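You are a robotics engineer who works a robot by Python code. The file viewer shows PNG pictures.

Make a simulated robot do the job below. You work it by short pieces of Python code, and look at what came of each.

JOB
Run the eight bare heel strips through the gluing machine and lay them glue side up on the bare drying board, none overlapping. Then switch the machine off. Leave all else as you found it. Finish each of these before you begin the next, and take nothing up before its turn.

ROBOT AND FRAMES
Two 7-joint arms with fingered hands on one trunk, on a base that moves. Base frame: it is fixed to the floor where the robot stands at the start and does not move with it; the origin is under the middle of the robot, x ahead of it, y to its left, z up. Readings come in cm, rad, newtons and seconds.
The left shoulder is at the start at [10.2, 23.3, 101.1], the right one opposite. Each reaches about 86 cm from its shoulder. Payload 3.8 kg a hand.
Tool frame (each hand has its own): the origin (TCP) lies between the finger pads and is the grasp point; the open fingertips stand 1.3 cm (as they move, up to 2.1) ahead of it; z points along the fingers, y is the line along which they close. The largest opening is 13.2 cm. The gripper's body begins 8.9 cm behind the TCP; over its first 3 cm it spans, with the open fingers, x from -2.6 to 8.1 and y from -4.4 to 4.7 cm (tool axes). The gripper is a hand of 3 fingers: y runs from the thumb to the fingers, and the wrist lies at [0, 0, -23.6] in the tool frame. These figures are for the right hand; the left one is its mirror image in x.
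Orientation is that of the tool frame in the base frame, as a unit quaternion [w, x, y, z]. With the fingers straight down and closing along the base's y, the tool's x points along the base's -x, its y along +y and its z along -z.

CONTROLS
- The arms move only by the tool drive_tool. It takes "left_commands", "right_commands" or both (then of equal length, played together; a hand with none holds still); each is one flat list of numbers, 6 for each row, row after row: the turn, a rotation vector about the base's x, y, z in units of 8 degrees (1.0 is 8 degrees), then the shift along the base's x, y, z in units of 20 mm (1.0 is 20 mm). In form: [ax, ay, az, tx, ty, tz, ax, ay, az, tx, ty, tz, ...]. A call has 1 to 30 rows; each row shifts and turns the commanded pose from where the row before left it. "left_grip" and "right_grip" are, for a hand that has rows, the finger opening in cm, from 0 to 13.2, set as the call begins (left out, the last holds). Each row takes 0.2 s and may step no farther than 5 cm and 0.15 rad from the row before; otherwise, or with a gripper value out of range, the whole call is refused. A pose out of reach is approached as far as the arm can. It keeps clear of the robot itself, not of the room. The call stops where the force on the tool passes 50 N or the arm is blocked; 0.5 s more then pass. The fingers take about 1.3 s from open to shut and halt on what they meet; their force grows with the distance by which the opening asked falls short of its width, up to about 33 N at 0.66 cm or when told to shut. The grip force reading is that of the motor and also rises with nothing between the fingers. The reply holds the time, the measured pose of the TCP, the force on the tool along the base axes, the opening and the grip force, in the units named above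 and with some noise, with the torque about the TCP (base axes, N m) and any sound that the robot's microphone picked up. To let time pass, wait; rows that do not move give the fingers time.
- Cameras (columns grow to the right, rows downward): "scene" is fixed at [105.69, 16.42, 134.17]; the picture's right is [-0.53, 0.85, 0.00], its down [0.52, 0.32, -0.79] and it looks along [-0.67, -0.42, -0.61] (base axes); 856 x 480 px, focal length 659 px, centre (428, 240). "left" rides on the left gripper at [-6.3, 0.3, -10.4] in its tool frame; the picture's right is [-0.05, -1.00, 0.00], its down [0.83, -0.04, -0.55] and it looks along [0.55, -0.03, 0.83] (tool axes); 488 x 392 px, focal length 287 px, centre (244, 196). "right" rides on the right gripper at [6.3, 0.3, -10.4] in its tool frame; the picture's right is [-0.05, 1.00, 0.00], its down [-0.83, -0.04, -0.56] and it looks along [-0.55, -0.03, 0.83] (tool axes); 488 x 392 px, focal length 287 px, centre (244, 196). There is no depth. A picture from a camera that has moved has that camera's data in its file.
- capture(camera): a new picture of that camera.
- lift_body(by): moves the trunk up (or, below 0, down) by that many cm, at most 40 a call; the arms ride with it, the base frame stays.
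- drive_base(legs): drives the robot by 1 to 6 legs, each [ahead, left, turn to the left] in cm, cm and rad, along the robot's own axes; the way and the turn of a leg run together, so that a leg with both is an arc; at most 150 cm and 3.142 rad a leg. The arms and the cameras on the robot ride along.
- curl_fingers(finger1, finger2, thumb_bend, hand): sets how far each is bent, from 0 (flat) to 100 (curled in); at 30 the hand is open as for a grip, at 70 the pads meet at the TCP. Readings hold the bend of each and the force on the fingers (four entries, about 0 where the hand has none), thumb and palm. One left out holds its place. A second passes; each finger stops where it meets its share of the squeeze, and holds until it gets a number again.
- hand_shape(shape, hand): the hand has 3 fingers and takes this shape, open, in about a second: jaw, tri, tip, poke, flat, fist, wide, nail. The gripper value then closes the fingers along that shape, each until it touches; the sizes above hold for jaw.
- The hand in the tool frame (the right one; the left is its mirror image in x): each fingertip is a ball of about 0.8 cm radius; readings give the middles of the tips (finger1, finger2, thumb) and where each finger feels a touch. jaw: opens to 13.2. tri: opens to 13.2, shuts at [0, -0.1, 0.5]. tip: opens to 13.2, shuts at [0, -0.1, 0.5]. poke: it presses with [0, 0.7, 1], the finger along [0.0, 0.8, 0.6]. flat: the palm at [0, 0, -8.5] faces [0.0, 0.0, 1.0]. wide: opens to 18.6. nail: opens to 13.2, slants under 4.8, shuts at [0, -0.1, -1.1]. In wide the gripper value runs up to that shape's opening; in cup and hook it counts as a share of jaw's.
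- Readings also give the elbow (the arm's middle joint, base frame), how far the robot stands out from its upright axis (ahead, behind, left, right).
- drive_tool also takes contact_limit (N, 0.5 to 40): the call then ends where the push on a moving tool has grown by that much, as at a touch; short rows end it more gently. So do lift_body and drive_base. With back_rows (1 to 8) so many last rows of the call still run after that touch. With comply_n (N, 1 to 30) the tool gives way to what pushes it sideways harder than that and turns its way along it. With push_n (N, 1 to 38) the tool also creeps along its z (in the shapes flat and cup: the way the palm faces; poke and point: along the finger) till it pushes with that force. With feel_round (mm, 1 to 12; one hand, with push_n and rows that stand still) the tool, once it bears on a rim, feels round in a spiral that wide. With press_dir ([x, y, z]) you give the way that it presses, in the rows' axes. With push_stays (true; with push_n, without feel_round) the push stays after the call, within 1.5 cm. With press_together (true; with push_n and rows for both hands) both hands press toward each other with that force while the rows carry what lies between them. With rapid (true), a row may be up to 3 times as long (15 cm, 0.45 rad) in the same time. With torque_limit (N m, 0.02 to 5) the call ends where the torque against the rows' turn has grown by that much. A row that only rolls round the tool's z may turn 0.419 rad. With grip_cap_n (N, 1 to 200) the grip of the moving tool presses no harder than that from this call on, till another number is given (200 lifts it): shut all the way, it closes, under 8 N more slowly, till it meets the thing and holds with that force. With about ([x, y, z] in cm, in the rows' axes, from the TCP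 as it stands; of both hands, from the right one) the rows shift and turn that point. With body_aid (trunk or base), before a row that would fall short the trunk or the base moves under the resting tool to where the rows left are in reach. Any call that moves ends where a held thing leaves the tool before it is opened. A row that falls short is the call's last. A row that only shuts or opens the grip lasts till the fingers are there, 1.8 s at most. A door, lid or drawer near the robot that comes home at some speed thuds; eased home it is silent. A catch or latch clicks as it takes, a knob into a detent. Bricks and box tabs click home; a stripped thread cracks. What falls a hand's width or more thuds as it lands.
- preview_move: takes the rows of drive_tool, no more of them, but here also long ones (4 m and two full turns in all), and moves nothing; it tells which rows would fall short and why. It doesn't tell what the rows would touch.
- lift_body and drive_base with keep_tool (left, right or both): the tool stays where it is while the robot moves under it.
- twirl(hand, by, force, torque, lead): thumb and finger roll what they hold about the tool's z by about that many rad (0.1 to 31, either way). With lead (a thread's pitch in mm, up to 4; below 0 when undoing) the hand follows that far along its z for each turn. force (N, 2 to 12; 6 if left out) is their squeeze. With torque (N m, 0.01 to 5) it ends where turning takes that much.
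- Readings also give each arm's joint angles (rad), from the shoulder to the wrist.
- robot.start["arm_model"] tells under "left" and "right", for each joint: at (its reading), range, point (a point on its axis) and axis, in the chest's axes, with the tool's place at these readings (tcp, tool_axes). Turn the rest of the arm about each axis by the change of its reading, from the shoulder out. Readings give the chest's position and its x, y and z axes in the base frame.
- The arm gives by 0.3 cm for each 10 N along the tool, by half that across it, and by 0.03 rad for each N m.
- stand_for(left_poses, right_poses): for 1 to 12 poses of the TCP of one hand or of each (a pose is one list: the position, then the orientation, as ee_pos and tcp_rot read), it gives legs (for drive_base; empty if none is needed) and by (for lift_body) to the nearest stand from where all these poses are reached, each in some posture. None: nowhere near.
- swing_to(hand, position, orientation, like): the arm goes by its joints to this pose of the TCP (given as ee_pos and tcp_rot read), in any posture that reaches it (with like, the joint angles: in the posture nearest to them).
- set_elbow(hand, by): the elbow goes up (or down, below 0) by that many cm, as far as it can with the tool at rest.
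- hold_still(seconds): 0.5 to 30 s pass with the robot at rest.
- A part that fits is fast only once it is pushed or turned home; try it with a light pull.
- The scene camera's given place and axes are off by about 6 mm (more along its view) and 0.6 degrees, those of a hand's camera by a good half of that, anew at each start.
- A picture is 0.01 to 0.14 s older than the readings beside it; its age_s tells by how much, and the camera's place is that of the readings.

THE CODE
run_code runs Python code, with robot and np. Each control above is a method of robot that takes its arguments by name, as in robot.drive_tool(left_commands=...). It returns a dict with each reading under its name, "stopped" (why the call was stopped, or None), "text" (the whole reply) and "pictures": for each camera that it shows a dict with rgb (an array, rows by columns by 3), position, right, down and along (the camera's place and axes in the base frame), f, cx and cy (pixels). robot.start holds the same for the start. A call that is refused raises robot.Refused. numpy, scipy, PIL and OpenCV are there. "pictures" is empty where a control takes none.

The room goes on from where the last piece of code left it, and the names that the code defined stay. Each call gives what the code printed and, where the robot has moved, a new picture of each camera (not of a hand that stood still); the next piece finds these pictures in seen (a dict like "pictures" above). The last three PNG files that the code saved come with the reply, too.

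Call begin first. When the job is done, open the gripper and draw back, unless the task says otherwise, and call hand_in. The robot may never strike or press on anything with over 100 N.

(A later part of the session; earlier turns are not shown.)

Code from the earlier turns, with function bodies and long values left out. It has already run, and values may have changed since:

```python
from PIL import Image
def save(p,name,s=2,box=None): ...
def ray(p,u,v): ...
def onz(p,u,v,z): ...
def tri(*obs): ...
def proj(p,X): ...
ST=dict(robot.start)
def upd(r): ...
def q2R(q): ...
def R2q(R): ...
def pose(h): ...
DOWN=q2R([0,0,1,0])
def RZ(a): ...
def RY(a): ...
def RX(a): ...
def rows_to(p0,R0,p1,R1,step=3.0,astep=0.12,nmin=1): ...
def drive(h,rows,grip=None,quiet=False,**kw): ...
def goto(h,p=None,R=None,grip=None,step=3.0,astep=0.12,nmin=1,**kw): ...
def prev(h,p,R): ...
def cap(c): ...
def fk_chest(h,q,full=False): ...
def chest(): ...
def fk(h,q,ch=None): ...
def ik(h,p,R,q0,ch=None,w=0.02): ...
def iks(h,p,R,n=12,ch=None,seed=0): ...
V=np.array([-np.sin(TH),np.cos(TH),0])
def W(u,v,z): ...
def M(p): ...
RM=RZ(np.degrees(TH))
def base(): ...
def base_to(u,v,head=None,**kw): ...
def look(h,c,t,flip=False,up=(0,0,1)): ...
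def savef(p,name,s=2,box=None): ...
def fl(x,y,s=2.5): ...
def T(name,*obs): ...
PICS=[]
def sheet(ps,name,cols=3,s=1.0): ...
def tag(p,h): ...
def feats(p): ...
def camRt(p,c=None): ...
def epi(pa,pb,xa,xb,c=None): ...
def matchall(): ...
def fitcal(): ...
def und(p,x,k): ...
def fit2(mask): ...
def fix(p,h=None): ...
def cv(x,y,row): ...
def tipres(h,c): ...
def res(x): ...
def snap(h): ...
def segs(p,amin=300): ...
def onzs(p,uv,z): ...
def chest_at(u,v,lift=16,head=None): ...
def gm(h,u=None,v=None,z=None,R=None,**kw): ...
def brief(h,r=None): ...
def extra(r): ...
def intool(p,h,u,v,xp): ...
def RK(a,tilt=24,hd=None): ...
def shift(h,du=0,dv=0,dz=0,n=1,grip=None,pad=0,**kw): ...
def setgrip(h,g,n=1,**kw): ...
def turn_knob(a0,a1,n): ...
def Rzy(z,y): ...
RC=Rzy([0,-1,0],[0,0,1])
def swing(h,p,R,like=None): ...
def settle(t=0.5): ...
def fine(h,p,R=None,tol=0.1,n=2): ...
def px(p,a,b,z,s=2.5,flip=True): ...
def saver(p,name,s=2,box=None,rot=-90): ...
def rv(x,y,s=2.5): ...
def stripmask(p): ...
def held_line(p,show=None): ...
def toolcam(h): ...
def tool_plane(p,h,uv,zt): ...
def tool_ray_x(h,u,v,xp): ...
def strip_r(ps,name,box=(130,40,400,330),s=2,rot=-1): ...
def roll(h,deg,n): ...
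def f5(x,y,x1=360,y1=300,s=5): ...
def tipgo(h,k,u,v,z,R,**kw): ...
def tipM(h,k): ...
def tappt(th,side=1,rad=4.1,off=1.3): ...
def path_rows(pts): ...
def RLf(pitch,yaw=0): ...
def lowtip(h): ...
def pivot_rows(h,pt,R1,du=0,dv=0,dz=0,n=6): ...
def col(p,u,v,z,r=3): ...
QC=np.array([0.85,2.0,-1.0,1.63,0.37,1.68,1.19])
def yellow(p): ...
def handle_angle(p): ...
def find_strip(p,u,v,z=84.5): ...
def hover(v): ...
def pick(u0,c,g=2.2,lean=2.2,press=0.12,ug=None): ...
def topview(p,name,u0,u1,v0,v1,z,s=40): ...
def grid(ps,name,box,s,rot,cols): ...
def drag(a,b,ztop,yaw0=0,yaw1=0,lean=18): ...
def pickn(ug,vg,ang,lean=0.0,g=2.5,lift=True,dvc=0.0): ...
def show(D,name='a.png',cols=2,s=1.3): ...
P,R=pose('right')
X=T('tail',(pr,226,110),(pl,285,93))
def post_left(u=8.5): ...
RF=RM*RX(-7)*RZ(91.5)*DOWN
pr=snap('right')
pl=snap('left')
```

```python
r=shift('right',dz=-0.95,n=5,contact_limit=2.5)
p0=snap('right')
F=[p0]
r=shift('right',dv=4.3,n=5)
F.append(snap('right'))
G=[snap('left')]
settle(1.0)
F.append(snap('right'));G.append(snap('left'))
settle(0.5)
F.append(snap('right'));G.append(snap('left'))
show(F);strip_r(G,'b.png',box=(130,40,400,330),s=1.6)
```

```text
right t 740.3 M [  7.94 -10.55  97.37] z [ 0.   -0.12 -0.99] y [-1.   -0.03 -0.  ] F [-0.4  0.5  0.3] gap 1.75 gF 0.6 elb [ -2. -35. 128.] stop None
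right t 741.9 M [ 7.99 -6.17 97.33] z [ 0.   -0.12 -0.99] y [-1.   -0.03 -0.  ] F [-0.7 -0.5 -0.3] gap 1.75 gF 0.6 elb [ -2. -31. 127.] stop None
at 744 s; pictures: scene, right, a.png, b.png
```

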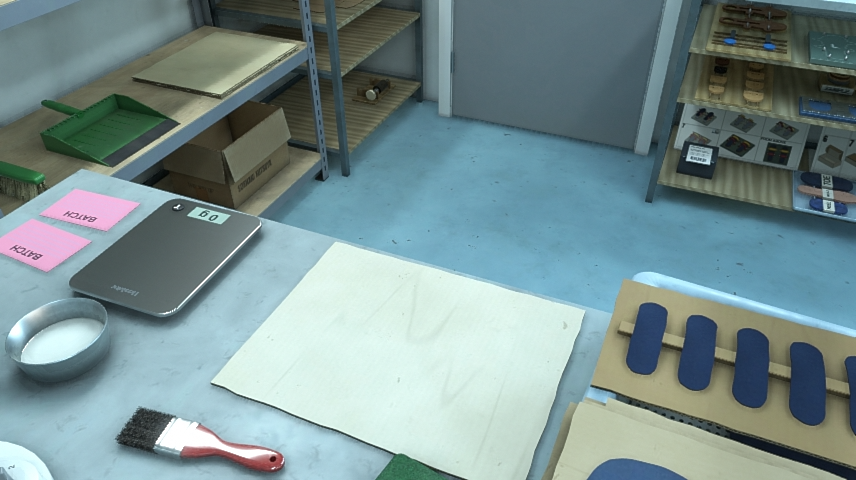

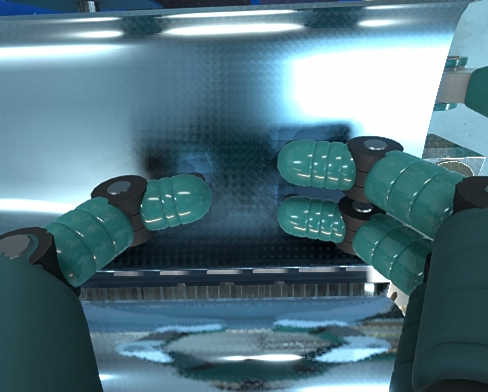

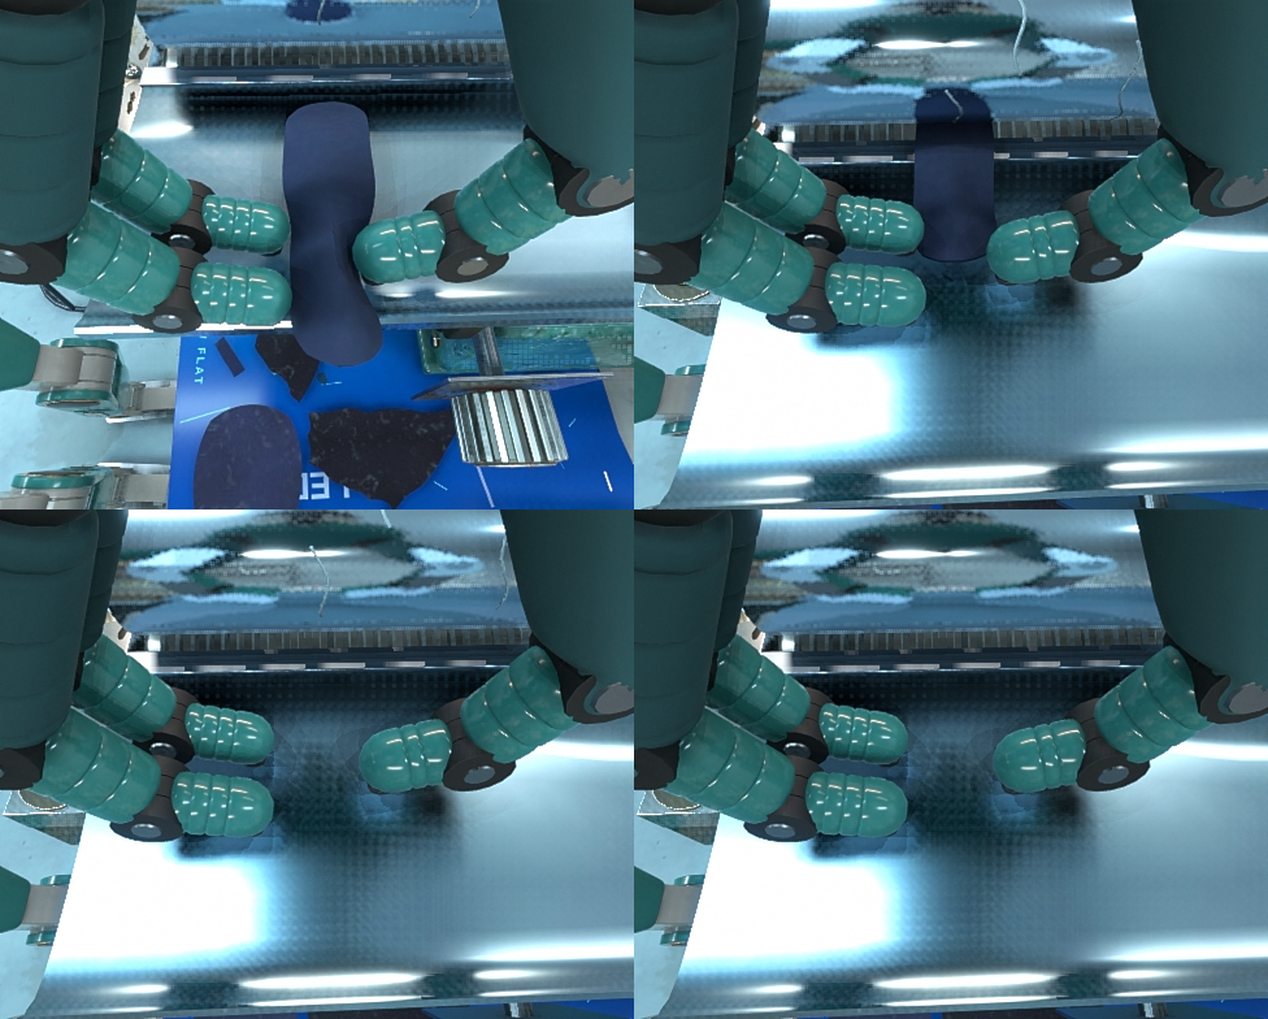

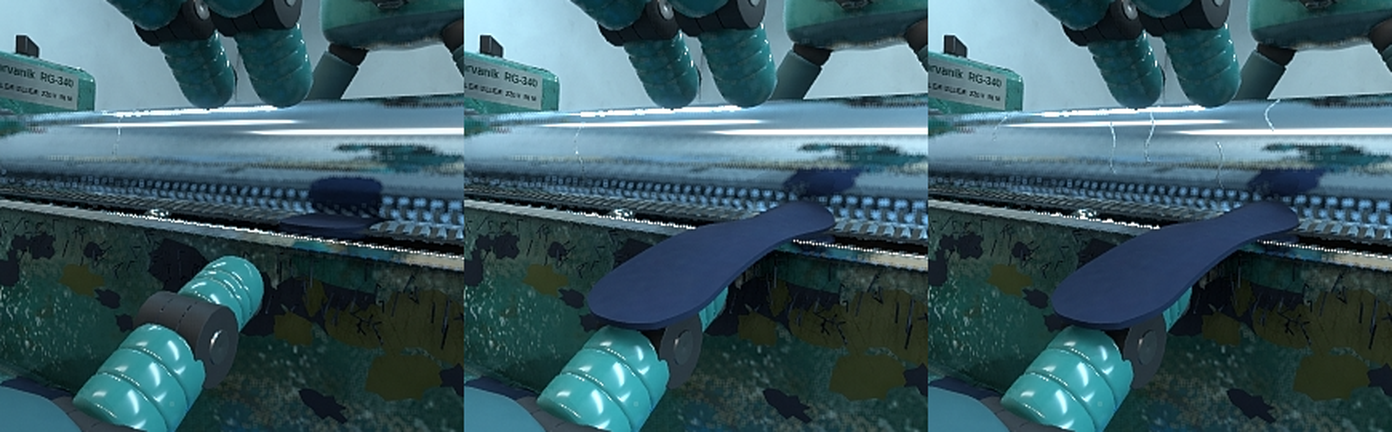

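```python
shift('right',dv=-3,dz=3,n=3,quiet=True);gm('right',8,-14,106,quiet=True)
def catch():
    G=[snap('left')]
    shift('left',dz=-0.5,grip=2.8,pad=1,grip_cap_n=3,quiet=True)
    shift('left',dz=-0.55,grip=1.6,pad=1,quiet=True)
    shift('left',dz=-0.35,grip=0.7,pad=1,quiet=True);G.append(snap('left'))
    drive('left',[[0]*6]*3,grip=0,grip_cap_n=5);G.append(snap('left'))
    print(ST['left_finger forces'])
    return G
G=catch()
strip_r(G,'b.png',box=(130,40,400,330),s=1.6)
```

```text
>> stopped in row 2 (right hand): the held thing left the tool; the commanded pose is now the measured one
right t 747.0 M [ 8.01 -6.17 97.33] z [ 0.   -0.12 -0.99] y [-1.   -0.03 -0.  ] F [-0.4 -0.6  0.5] gap 2.29 gF 0.0 elb [ -2. -31. 128.] stop stopped in row 2 (right hand): the held thing left the tool; the commanded pose is now the measured one
left t 752.4 M [ 8.7  11.03 97.26] z [ 0.01 -1.   -0.  ] y [-0. -0.  1.] F [-0.7 -0.3 -0.2] gap 0.0 gF 4.5 elb [-19.  39. 109.] stop None
[0.1, 0.1, 0.0, 0.0, 0.0, 0.0]
at 753 s; pictures: scene, right, left, b.png
```

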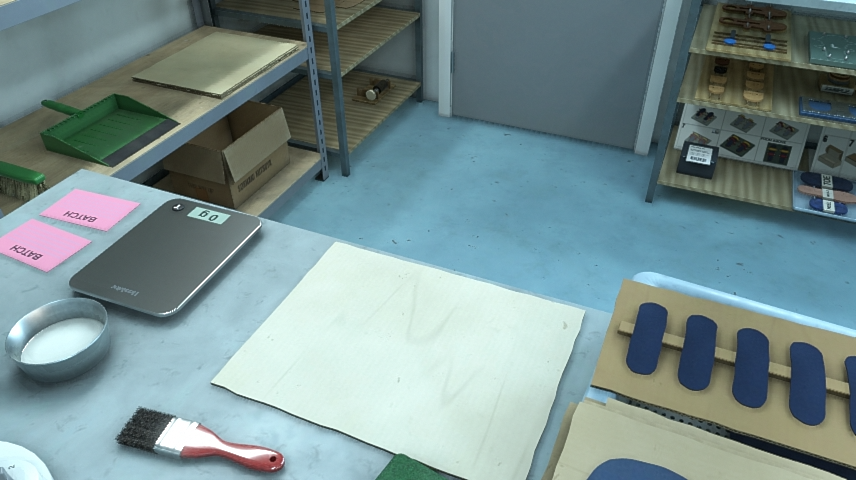

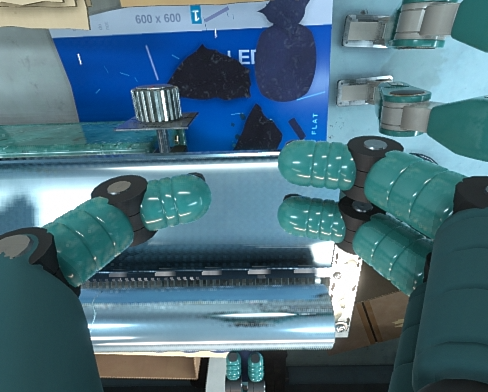

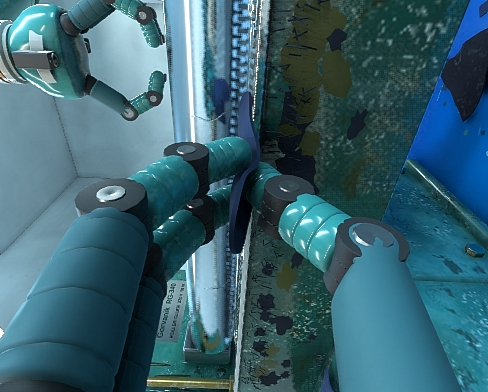

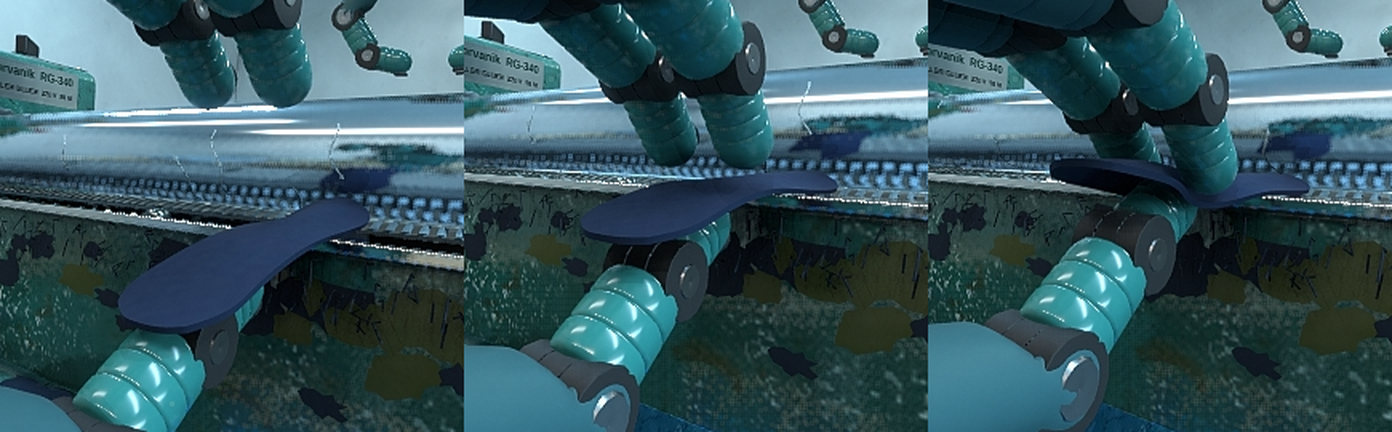

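```python
def pullout():
    shift('left',dv=2.5,dz=.5,n=3,quiet=True);shift('left',dv=2.5,dz=2,n=3,quiet=True);shift('left',dv=3,dz=5,n=3,quiet=True)
    gm('left',8,14,112,quiet=True)
pullout();settle()
a=snap('left')
roll('left',180,14);settle()
b=snap('left')
print(ST['left_joint angles'])
c_,R_=look('right',W(4,-6,124),W(8,9,112),flip=True)
print(M(c_));prev('right',c_,R_) if False else None
save(a,'a.png',2);save(b,'b.png',2)
```

```text
left t 762.7 M [  8.04  13.96 111.93] z [ 0.01 -1.   -0.  ] y [ 0.  0. -1.] F [-0.2  0.3 -1.5] gap 0.0 gF 6.0 elb [-21.  39. 105.] stop None
[0.616, 1.152, -0.075, 1.494, -0.459, 1.428, -1.295]
[  6.56   3.01 116.26]
at 763 s; pictures: scene, left, a.png, b.png
```

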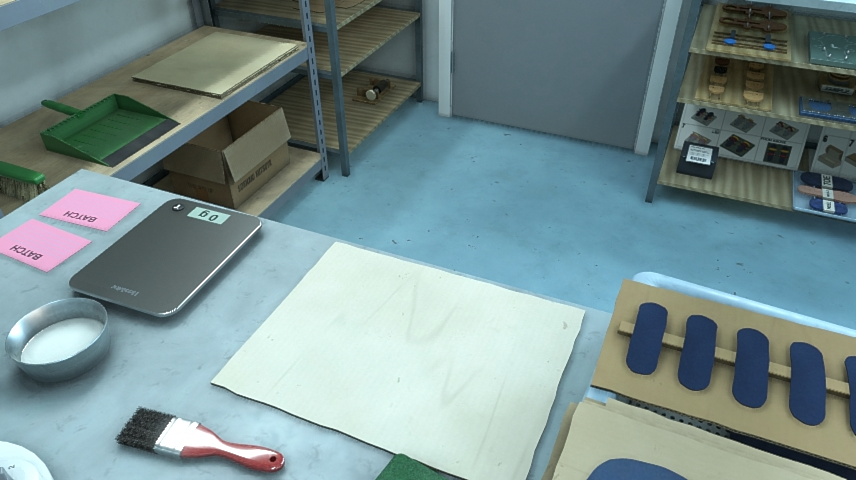

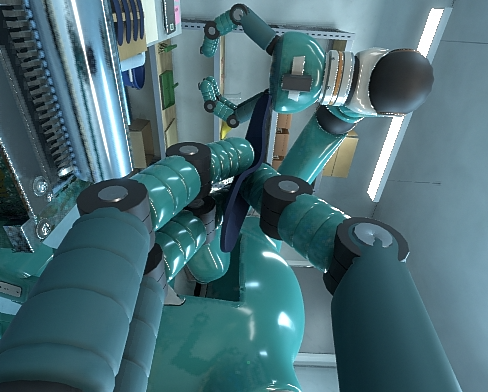

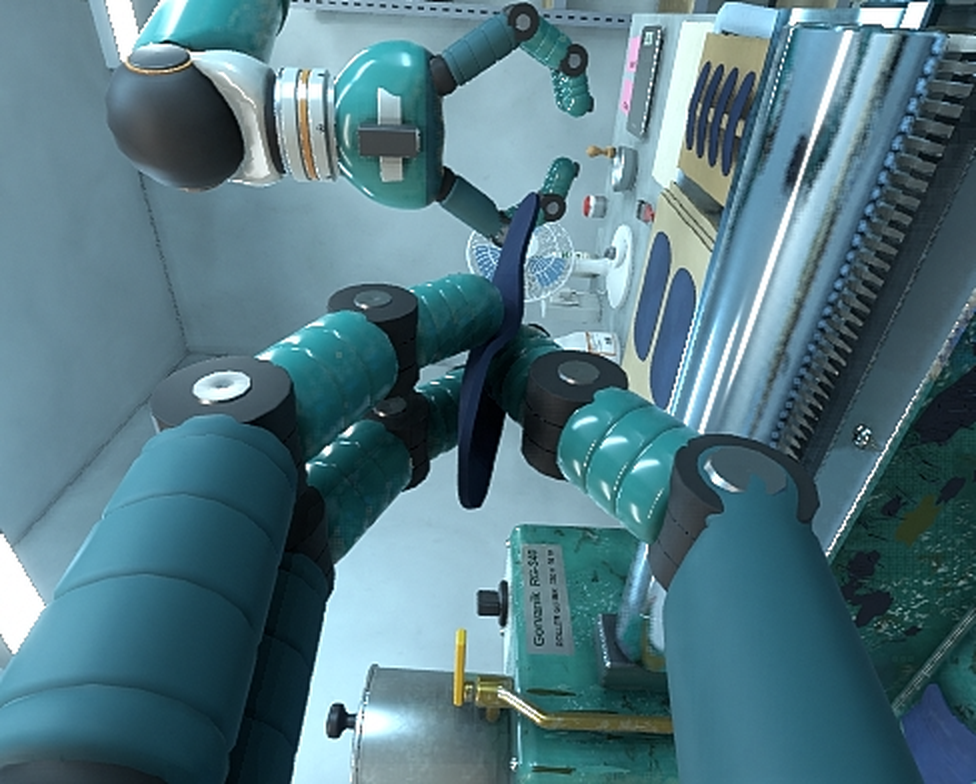

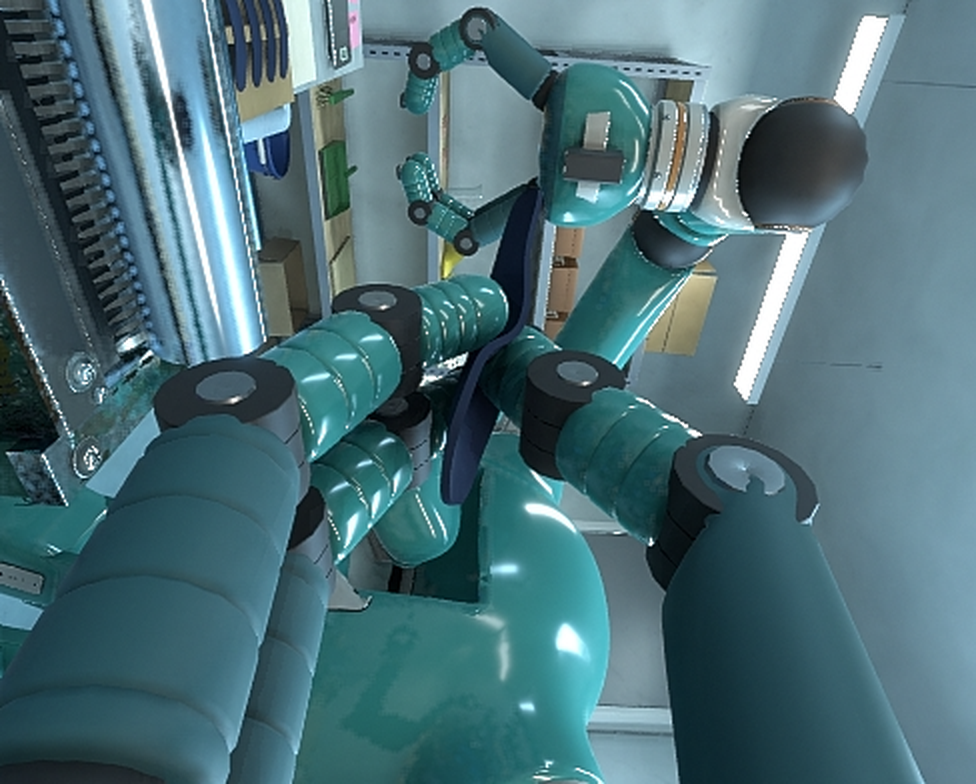

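```python
c_,R_=look('right',W(8,-6,124),W(8,10,112),flip=True)
print(M(c_))
gm('right',8,-12,116,grip=9,quiet=True)
goto('right',c_,R_);settle()
p=snap('right');savef(p,'a.png',2)
```

```text
[  8.15   3.47 116.4 ]
right t 768.6 M [  7.97   3.38 116.34] z [-0.    0.33 -0.95] y [-1.   -0.05 -0.01] F [-0.9 -0.2  0.4] gap 9.02 gF 0.1 elb [ -4. -31. 133.] stop None
at 769 s; pictures: scene, right, a.png
```

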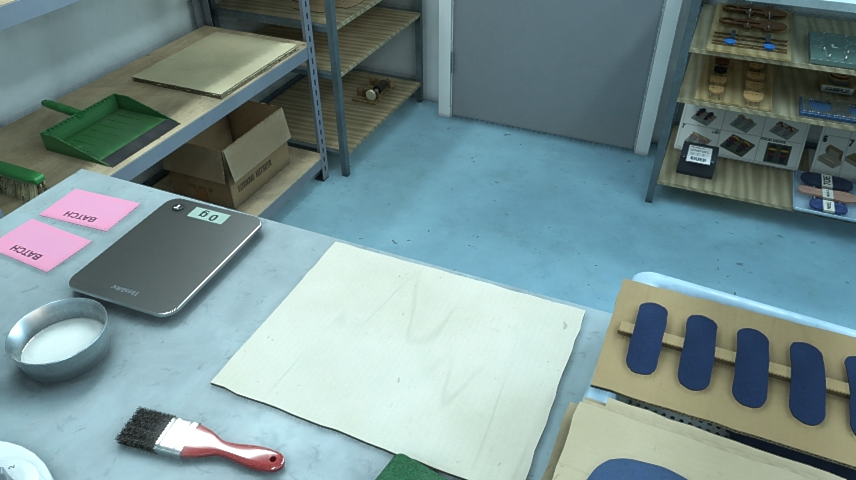

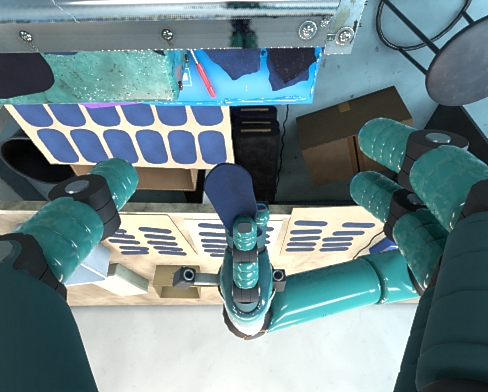

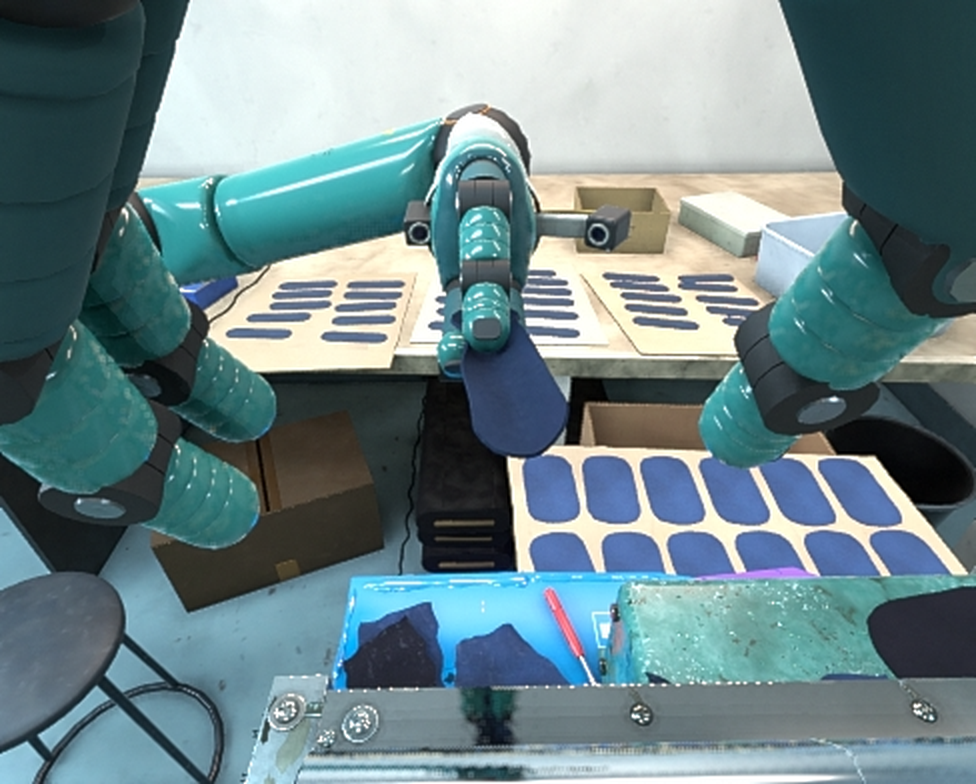

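```python
savef(p,'a.png',8,box=(190,150,290,260))
PP=[p]
gm('left',dz=None) if False else None
c_,R_=look('right',W(8,4,127),W(8.5,9.5,112),flip=True,up=V)
print(M(c_),RM.inv().apply(R_.apply([0,0,1])))
print(len(PICS))
```

```text
[  8.53   7.8  115.48] [ 0.03 -0.24 -0.97]
157
at 769 s; pictures: a.png
```

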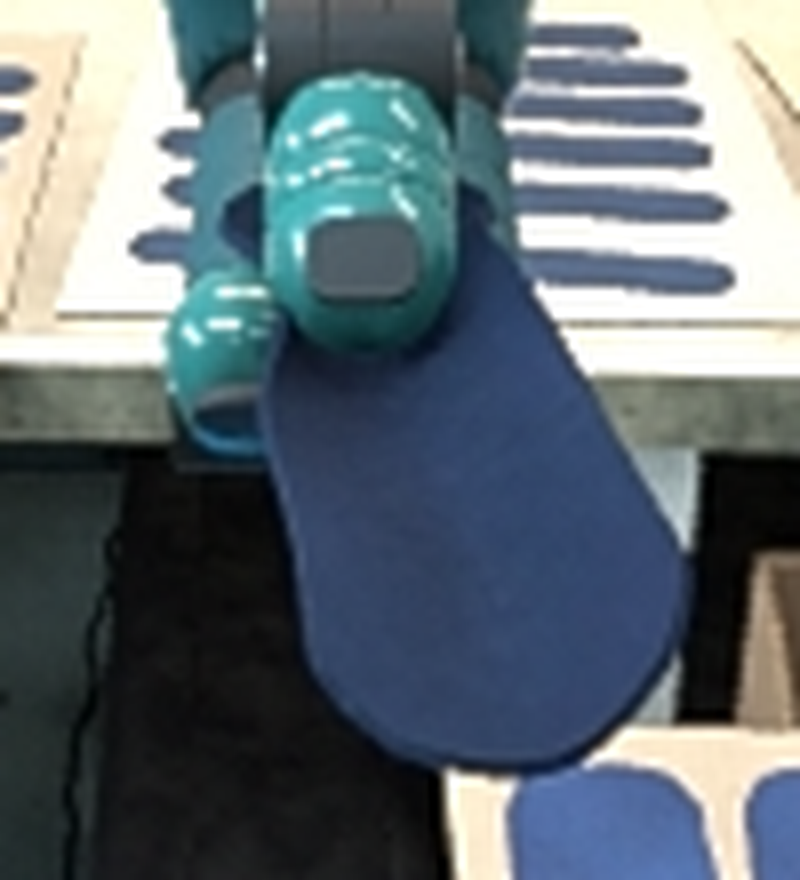

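```python
for i,q in enumerate(PICS):
    m=M(q['position']);a=RM.inv().apply(q['along'])
    if m[1]>-12 and i>40: print(i,m.round(0),a.round(2))
```

```text
41 [ 2. 21. 99.] [ 0.55 -0.83 -0.02]
48 [ 2. 21. 98.] [ 0.55 -0.83 -0.02]
49 [ 2. 21. 97.] [ 0.55 -0.83 -0.02]
50 [ 2. 21. 97.] [ 0.55 -0.83 -0.02]
51 [ 2. 24. 98.] [ 0.55 -0.83 -0.02]
52 [  2.  26. 100.] [ 0.55 -0.83 -0.02]
53 [  2.  29. 105.] [ 0.55 -0.83 -0.02]
54 [ 12.   8. 110.] [-0.55 -0.83  0.02]
56 [  1.  -2. 118.] [-0.    0.24 -0.97]
57 [ 15. -10. 126.] [ 0.78  0.41 -0.48]
58 [ 18.  -4. 117.] [ 0.92  0.31 -0.26]
60 [ 14.  30. 112.] [-0.55 -0.83  0.02]
61 [ 34.  -8. 122.] [ 0.35  0.72 -0.6 ]
62 [ 33.  -8. 123.] [ 0.35  0.72 -0.6 ]
63 [ 33.  -8. 118.] [ 0.35  0.72 -0.6 ]
64 [ 32.  -9. 118.] [ 0.36  0.72 -0.59]
65 [ 29.  -8. 118.] [ 0.36  0.72 -0.59]
66 [ 30.  -8. 118.] [ 0.36  0.72 -0.59]
81 [ 21.  31. 114.] [ 0.81 -0.59 -0.02]
82 [ 23.  29. 116.] [ 0.93 -0.37 -0.02]
83 [ 22.  -3. 136.] [ 0.2  -0.02 -0.98]
84 [ 33.  -8. 118.] [ 0.35  0.72 -0.59]
85 [ 30.  -9. 117.] [ 0.36  0.72 -0.59]
86 [ -3.  39. 122.] [ 0.55 -0.83 -0.02]
87 [ 28.  -7. 117.] [ 0.38  0.72 -0.59]
88 [ -3.  39. 122.] [ 0.55 -0.83 -0.02]
89 [ 20. -11. 122.] [ 0.36  0.72 -0.59]
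90 [ -3.  39. 122.] [ 0.55 -0.83 -0.02]
92 [  1.  -1. 118.] [ 0.01  0.25 -0.97]
93 [  1.  -1. 118.] [ 0.01  0.25 -0.97]
102 [ -2.  18. 114.] [ 0.55 -0.83 -0.02]
103 [ -2.  18. 114.] [ 0.55 -0.83 -0.02]
104 [ -2.  18. 114.] [ 0.55 -0.83 -0.02]
105 [ -2.  18. 114.] [ 0.55 -0.83 -0.02]
106 [ -2.  18. 114.] [ 0.55 -0.83 -0.02]
130 [ -2.  28. 112.] [ 0.55 -0.84 -0.02]
141 [ -2.  28. 112.] [ 0.55 -0.84 -0.02]
143 [ 2. 21. 98.] [ 0.55 -0.83 -0.02]
145 [  8. -11. 108.] [ 0.02  0.45 -0.89]
146 [ 2. 21. 98.] [ 0.55 -0.83 -0.02]
147 [  8. -11. 108.] [ 0.02  0.46 -0.89]
148 [ 2. 21. 98.] [ 0.55 -0.83 -0.02]
149 [  8. -11. 108.] [ 0.02  0.46 -0.89]
150 [ 2. 21. 98.] [ 0.55 -0.83 -0.02]
151 [ 2. 21. 98.] [ 0.55 -0.83 -0.02]
152 [ 2. 21. 97.] [ 0.56 -0.83 -0.02]
153 [ 2. 21. 97.] [ 0.55 -0.83 -0.02]
154 [  2.  24. 112.] [ 0.55 -0.83 -0.02]
155 [ 14.  24. 112.] [-0.54 -0.84  0.02]
156 [  8.  -5. 124.] [ 0.01  0.8  -0.6 ]
at 769 s; pictures: none, as the robot has not moved
```

```python
strip_r([PICS[48],PICS[151],PICS[50],PICS[153]],'a.png',box=(190,70,330,300),s=1.7)
sheet([PICS[54],PICS[56],PICS[57],PICS[58],PICS[60],PICS[83]],'b.png',cols=3,s=1.0)
```

```text
at 769 s; pictures: a.png, b.png
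```

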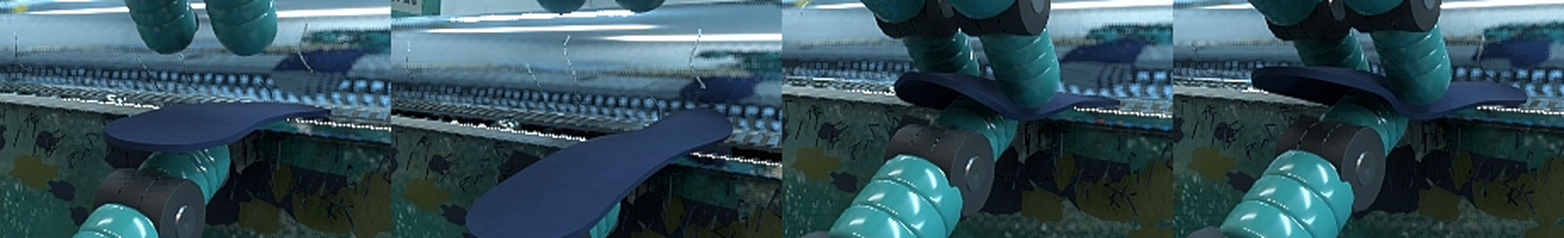

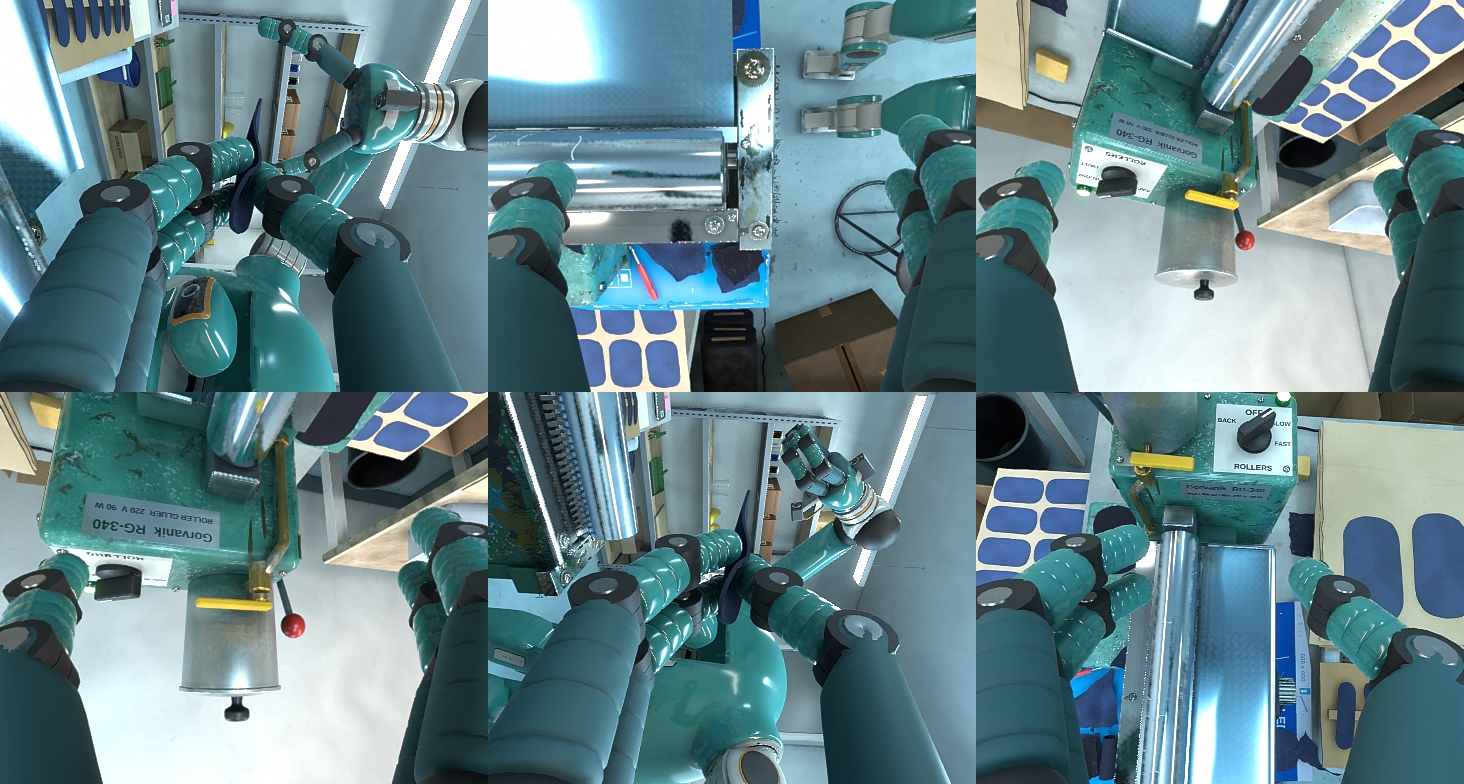

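```python
c_,R_=look('right',W(8,0,130),W(8.5,9.5,112),flip=True)
goto('right',c_,R_,grip=12);settle()
pa=snap('right')
roll('left',-180,14);settle()
pb=snap('right')
roll('left',180,14);settle()
pc=snap('right')
show([pa,pb,pc],cols=3,s=1.0)
ims=[np.asarray(q['rgb'])[130:270,180:310][::-1,::-1] for q in (pa,pb,pc)]
Image.fromarray(np.hstack(ims)).resize((390*4,140*4),Image.LANCZOS).save('b.png')
```

```text
>> right hand out of reach, approached as far as the arm can: row 4 (row 4: the arm is stretched; short by 0.9 cm and 0.105 rad)
right t 772.8 M [  8.28   4.99 118.2 ] z [-0.    0.02 -1.  ] y [-1.   -0.02 -0.  ] F [ 0.  -0.7 -0.2] gap 12.09 gF 0.1 elb [-11. -16. 131.] stop None
left t 776.8 M [  8.05  14.01 112.08] z [ 0.01 -1.   -0.  ] y [-0. -0.  1.] F [ 0.2  0.6 -0.4] gap 0.0 gF 5.0 elb [-22.  41. 117.] stop None
left t 781.0 M [  8.1   14.1  112.06] z [ 0. -1.  0.] y [ 0.01 -0.   -1.  ] F [-0.4 -0.1 -0.8] gap 0.0 gF 5.2 elb [-21.  39. 106.] stop None
at 782 s; pictures: scene, right, a.png, b.png
```

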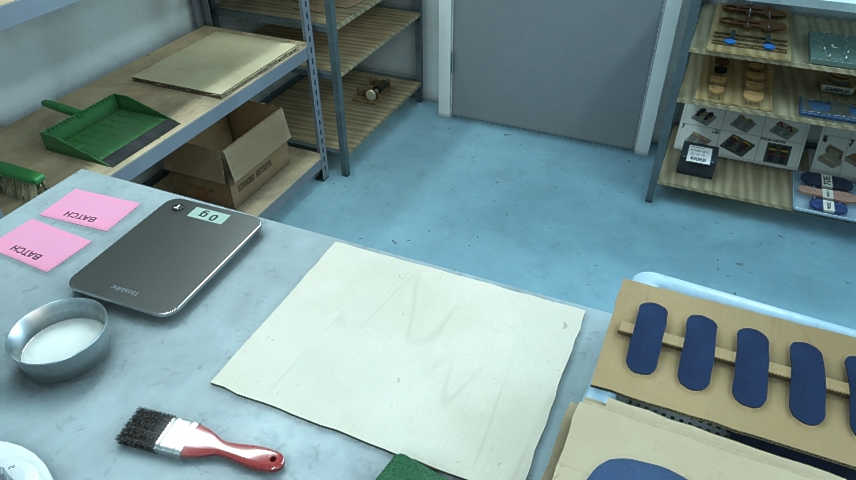

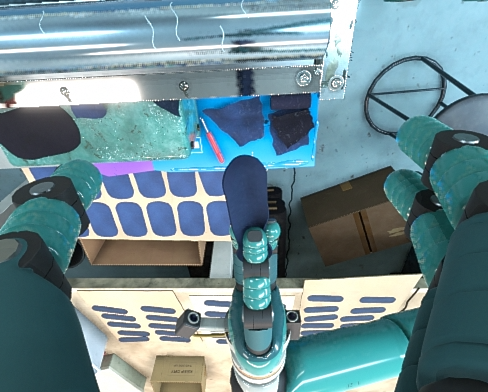

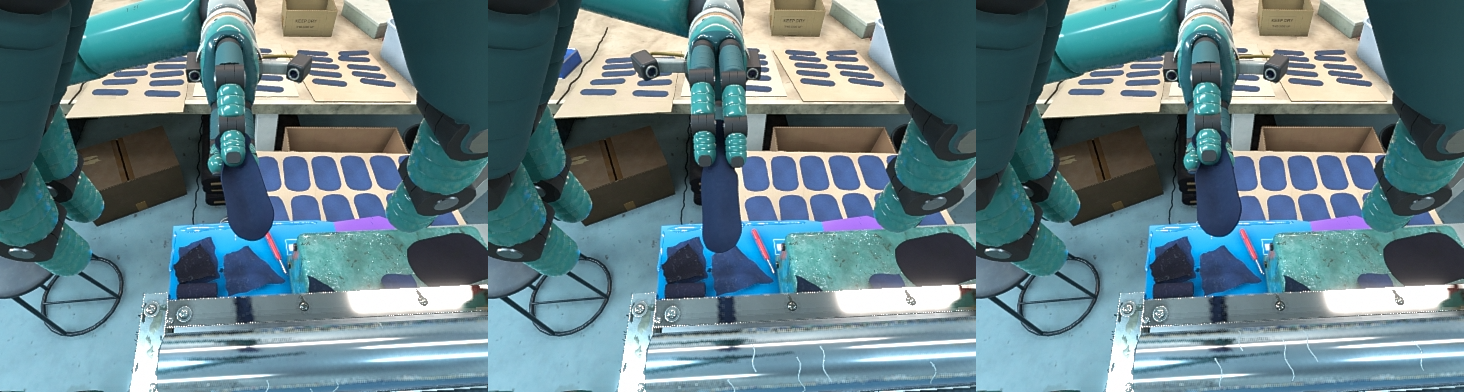

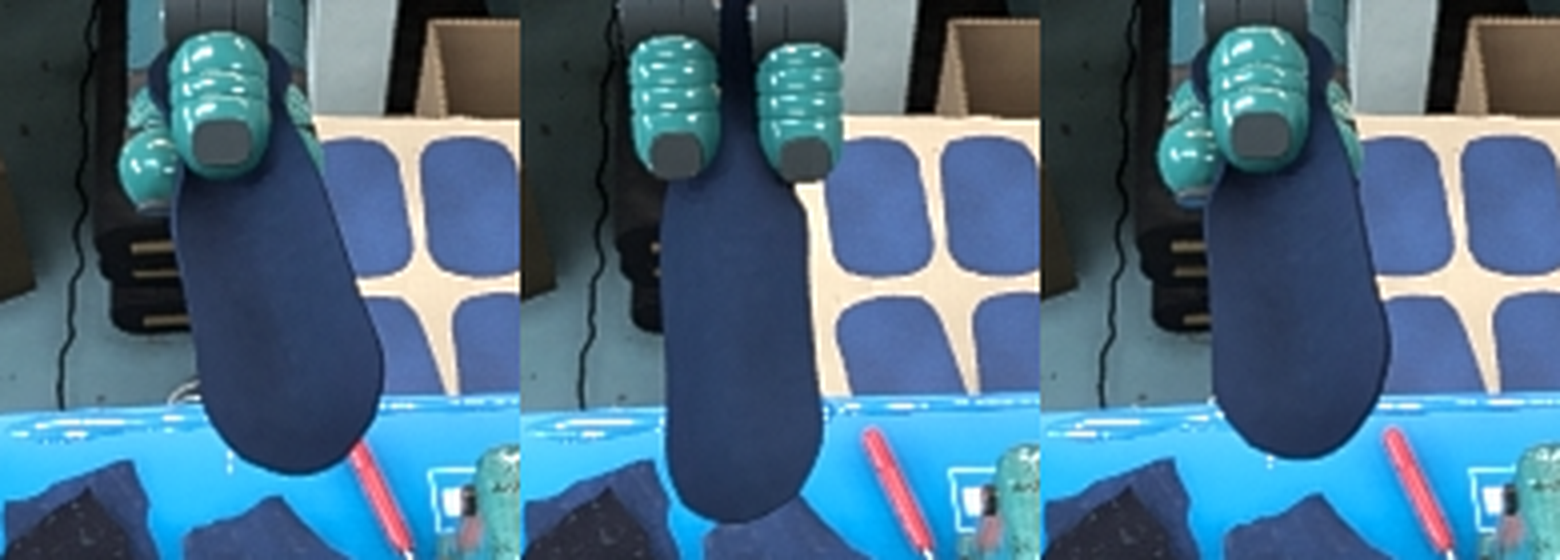

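```python
def enh(p,box,s=6,g=0.5):
    a=np.asarray(p['rgb'])[box[1]:box[3],box[0]:box[2]].astype(np.float32)/255
    return np.asarray(Image.fromarray((a**g*255).astype(np.uint8)).resize(((box[2]-box[0])*s,(box[3]-box[1])*s),Image.LANCZOS))
Image.fromarray(np.hstack([enh(PICS[56],(170,110,290,260)),enh(PICS[93],(170,110,290,260))])).save('a.png')
Image.fromarray(enh(PICS[149],(80,250,420,330),4)[::-1,::-1]).save('b.png')
Image.fromarray(np.rot90(enh(PICS[154],(380,0,488,330),4),-1)).save('c.png')
```

```text
at 782 s; pictures: a.png, b.png, c.png
```

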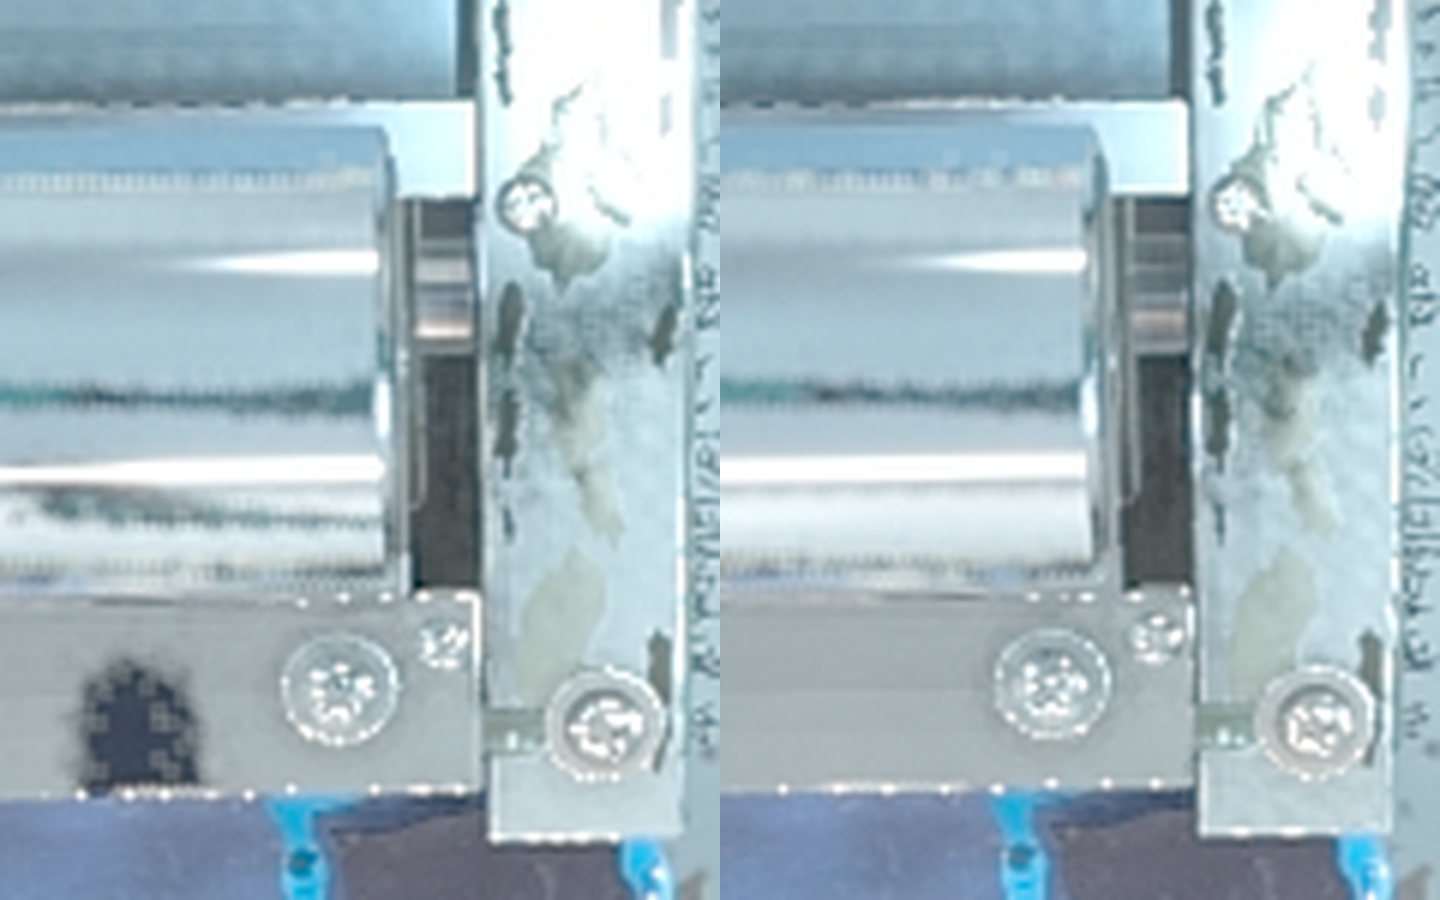

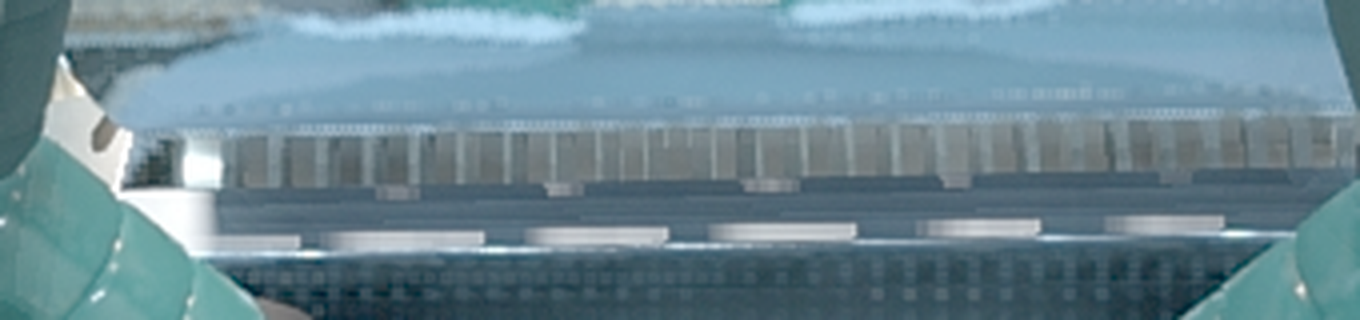

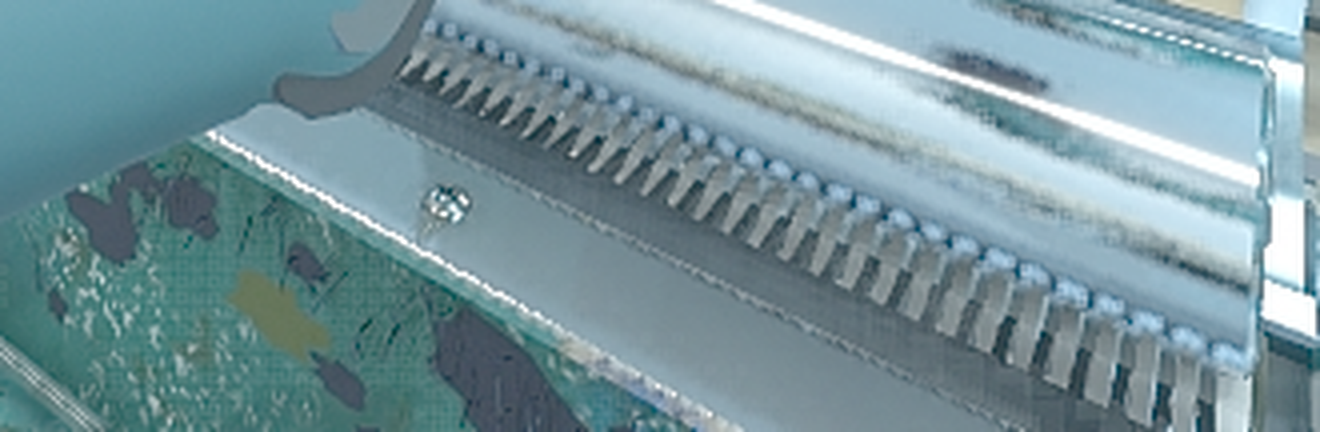

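```python
H=[]
for k in range(5):
    z=pose('left')[1].apply([0,0,1]);drive('left',[[float(x) for x in z*(-6)/8]+[0,0,0]],quiet=True)
    H.append(snap('right'))
roll('left',30,4)
ims=[np.asarray(q['rgb'])[130:270,190:300][::-1,::-1] for q in H]
Image.fromarray(np.hstack(ims)).resize((550*3,140*3),Image.LANCZOS).save('b.png')
for q in (pa,pb,pc): print(np.asarray(q['rgb'])[175:195,238:252].reshape(-1,3).mean(0).round(1))
```

```text
left t 789.0 M [  7.91  14.04 112.11] z [-0.   -1.    0.01] y [-0.   -0.01 -1.  ] F [-0.7  0.7 -0.4] gap 0.0 gF 4.9 elb [-21.  39. 105.] stop None
[43.7 57.9 86. ]
[45.7 62.4 93.1]
[45.6 62.  93.1]
at 789 s; pictures: scene, b.png
```

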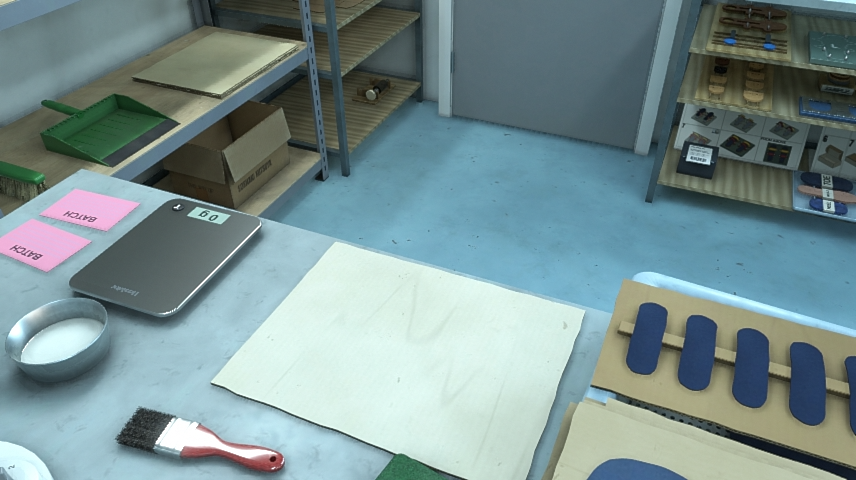

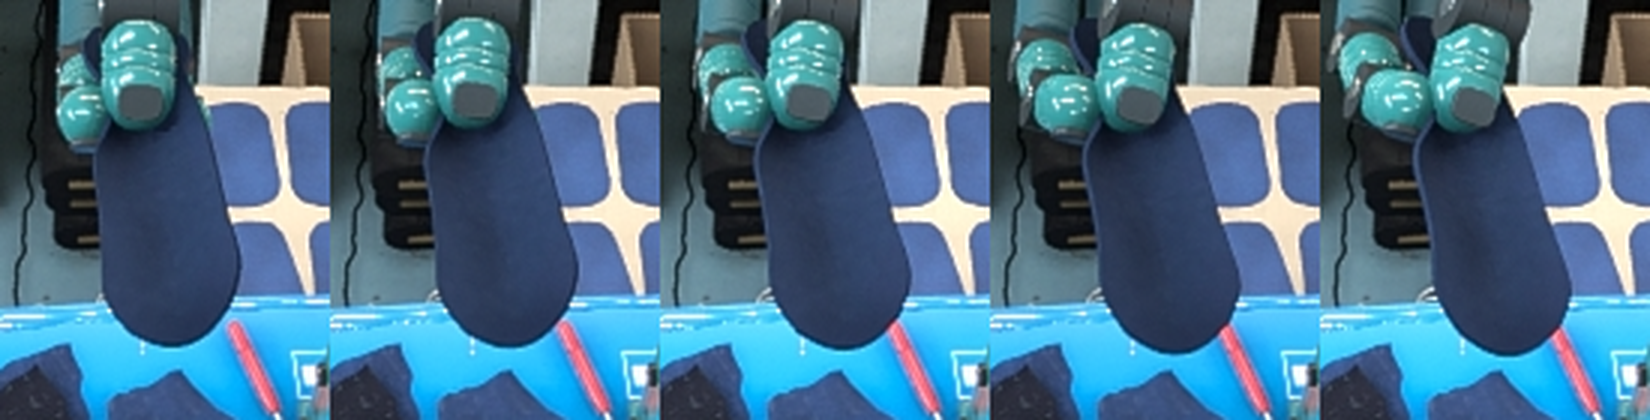

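```python
saver(PICS[81],'a.png',2.2);saver(PICS[82],'b.png',2.2);savef(PICS[61],'c.png',2.2)
```

```text
at 789 s; pictures: a.png, b.png, c.png
```

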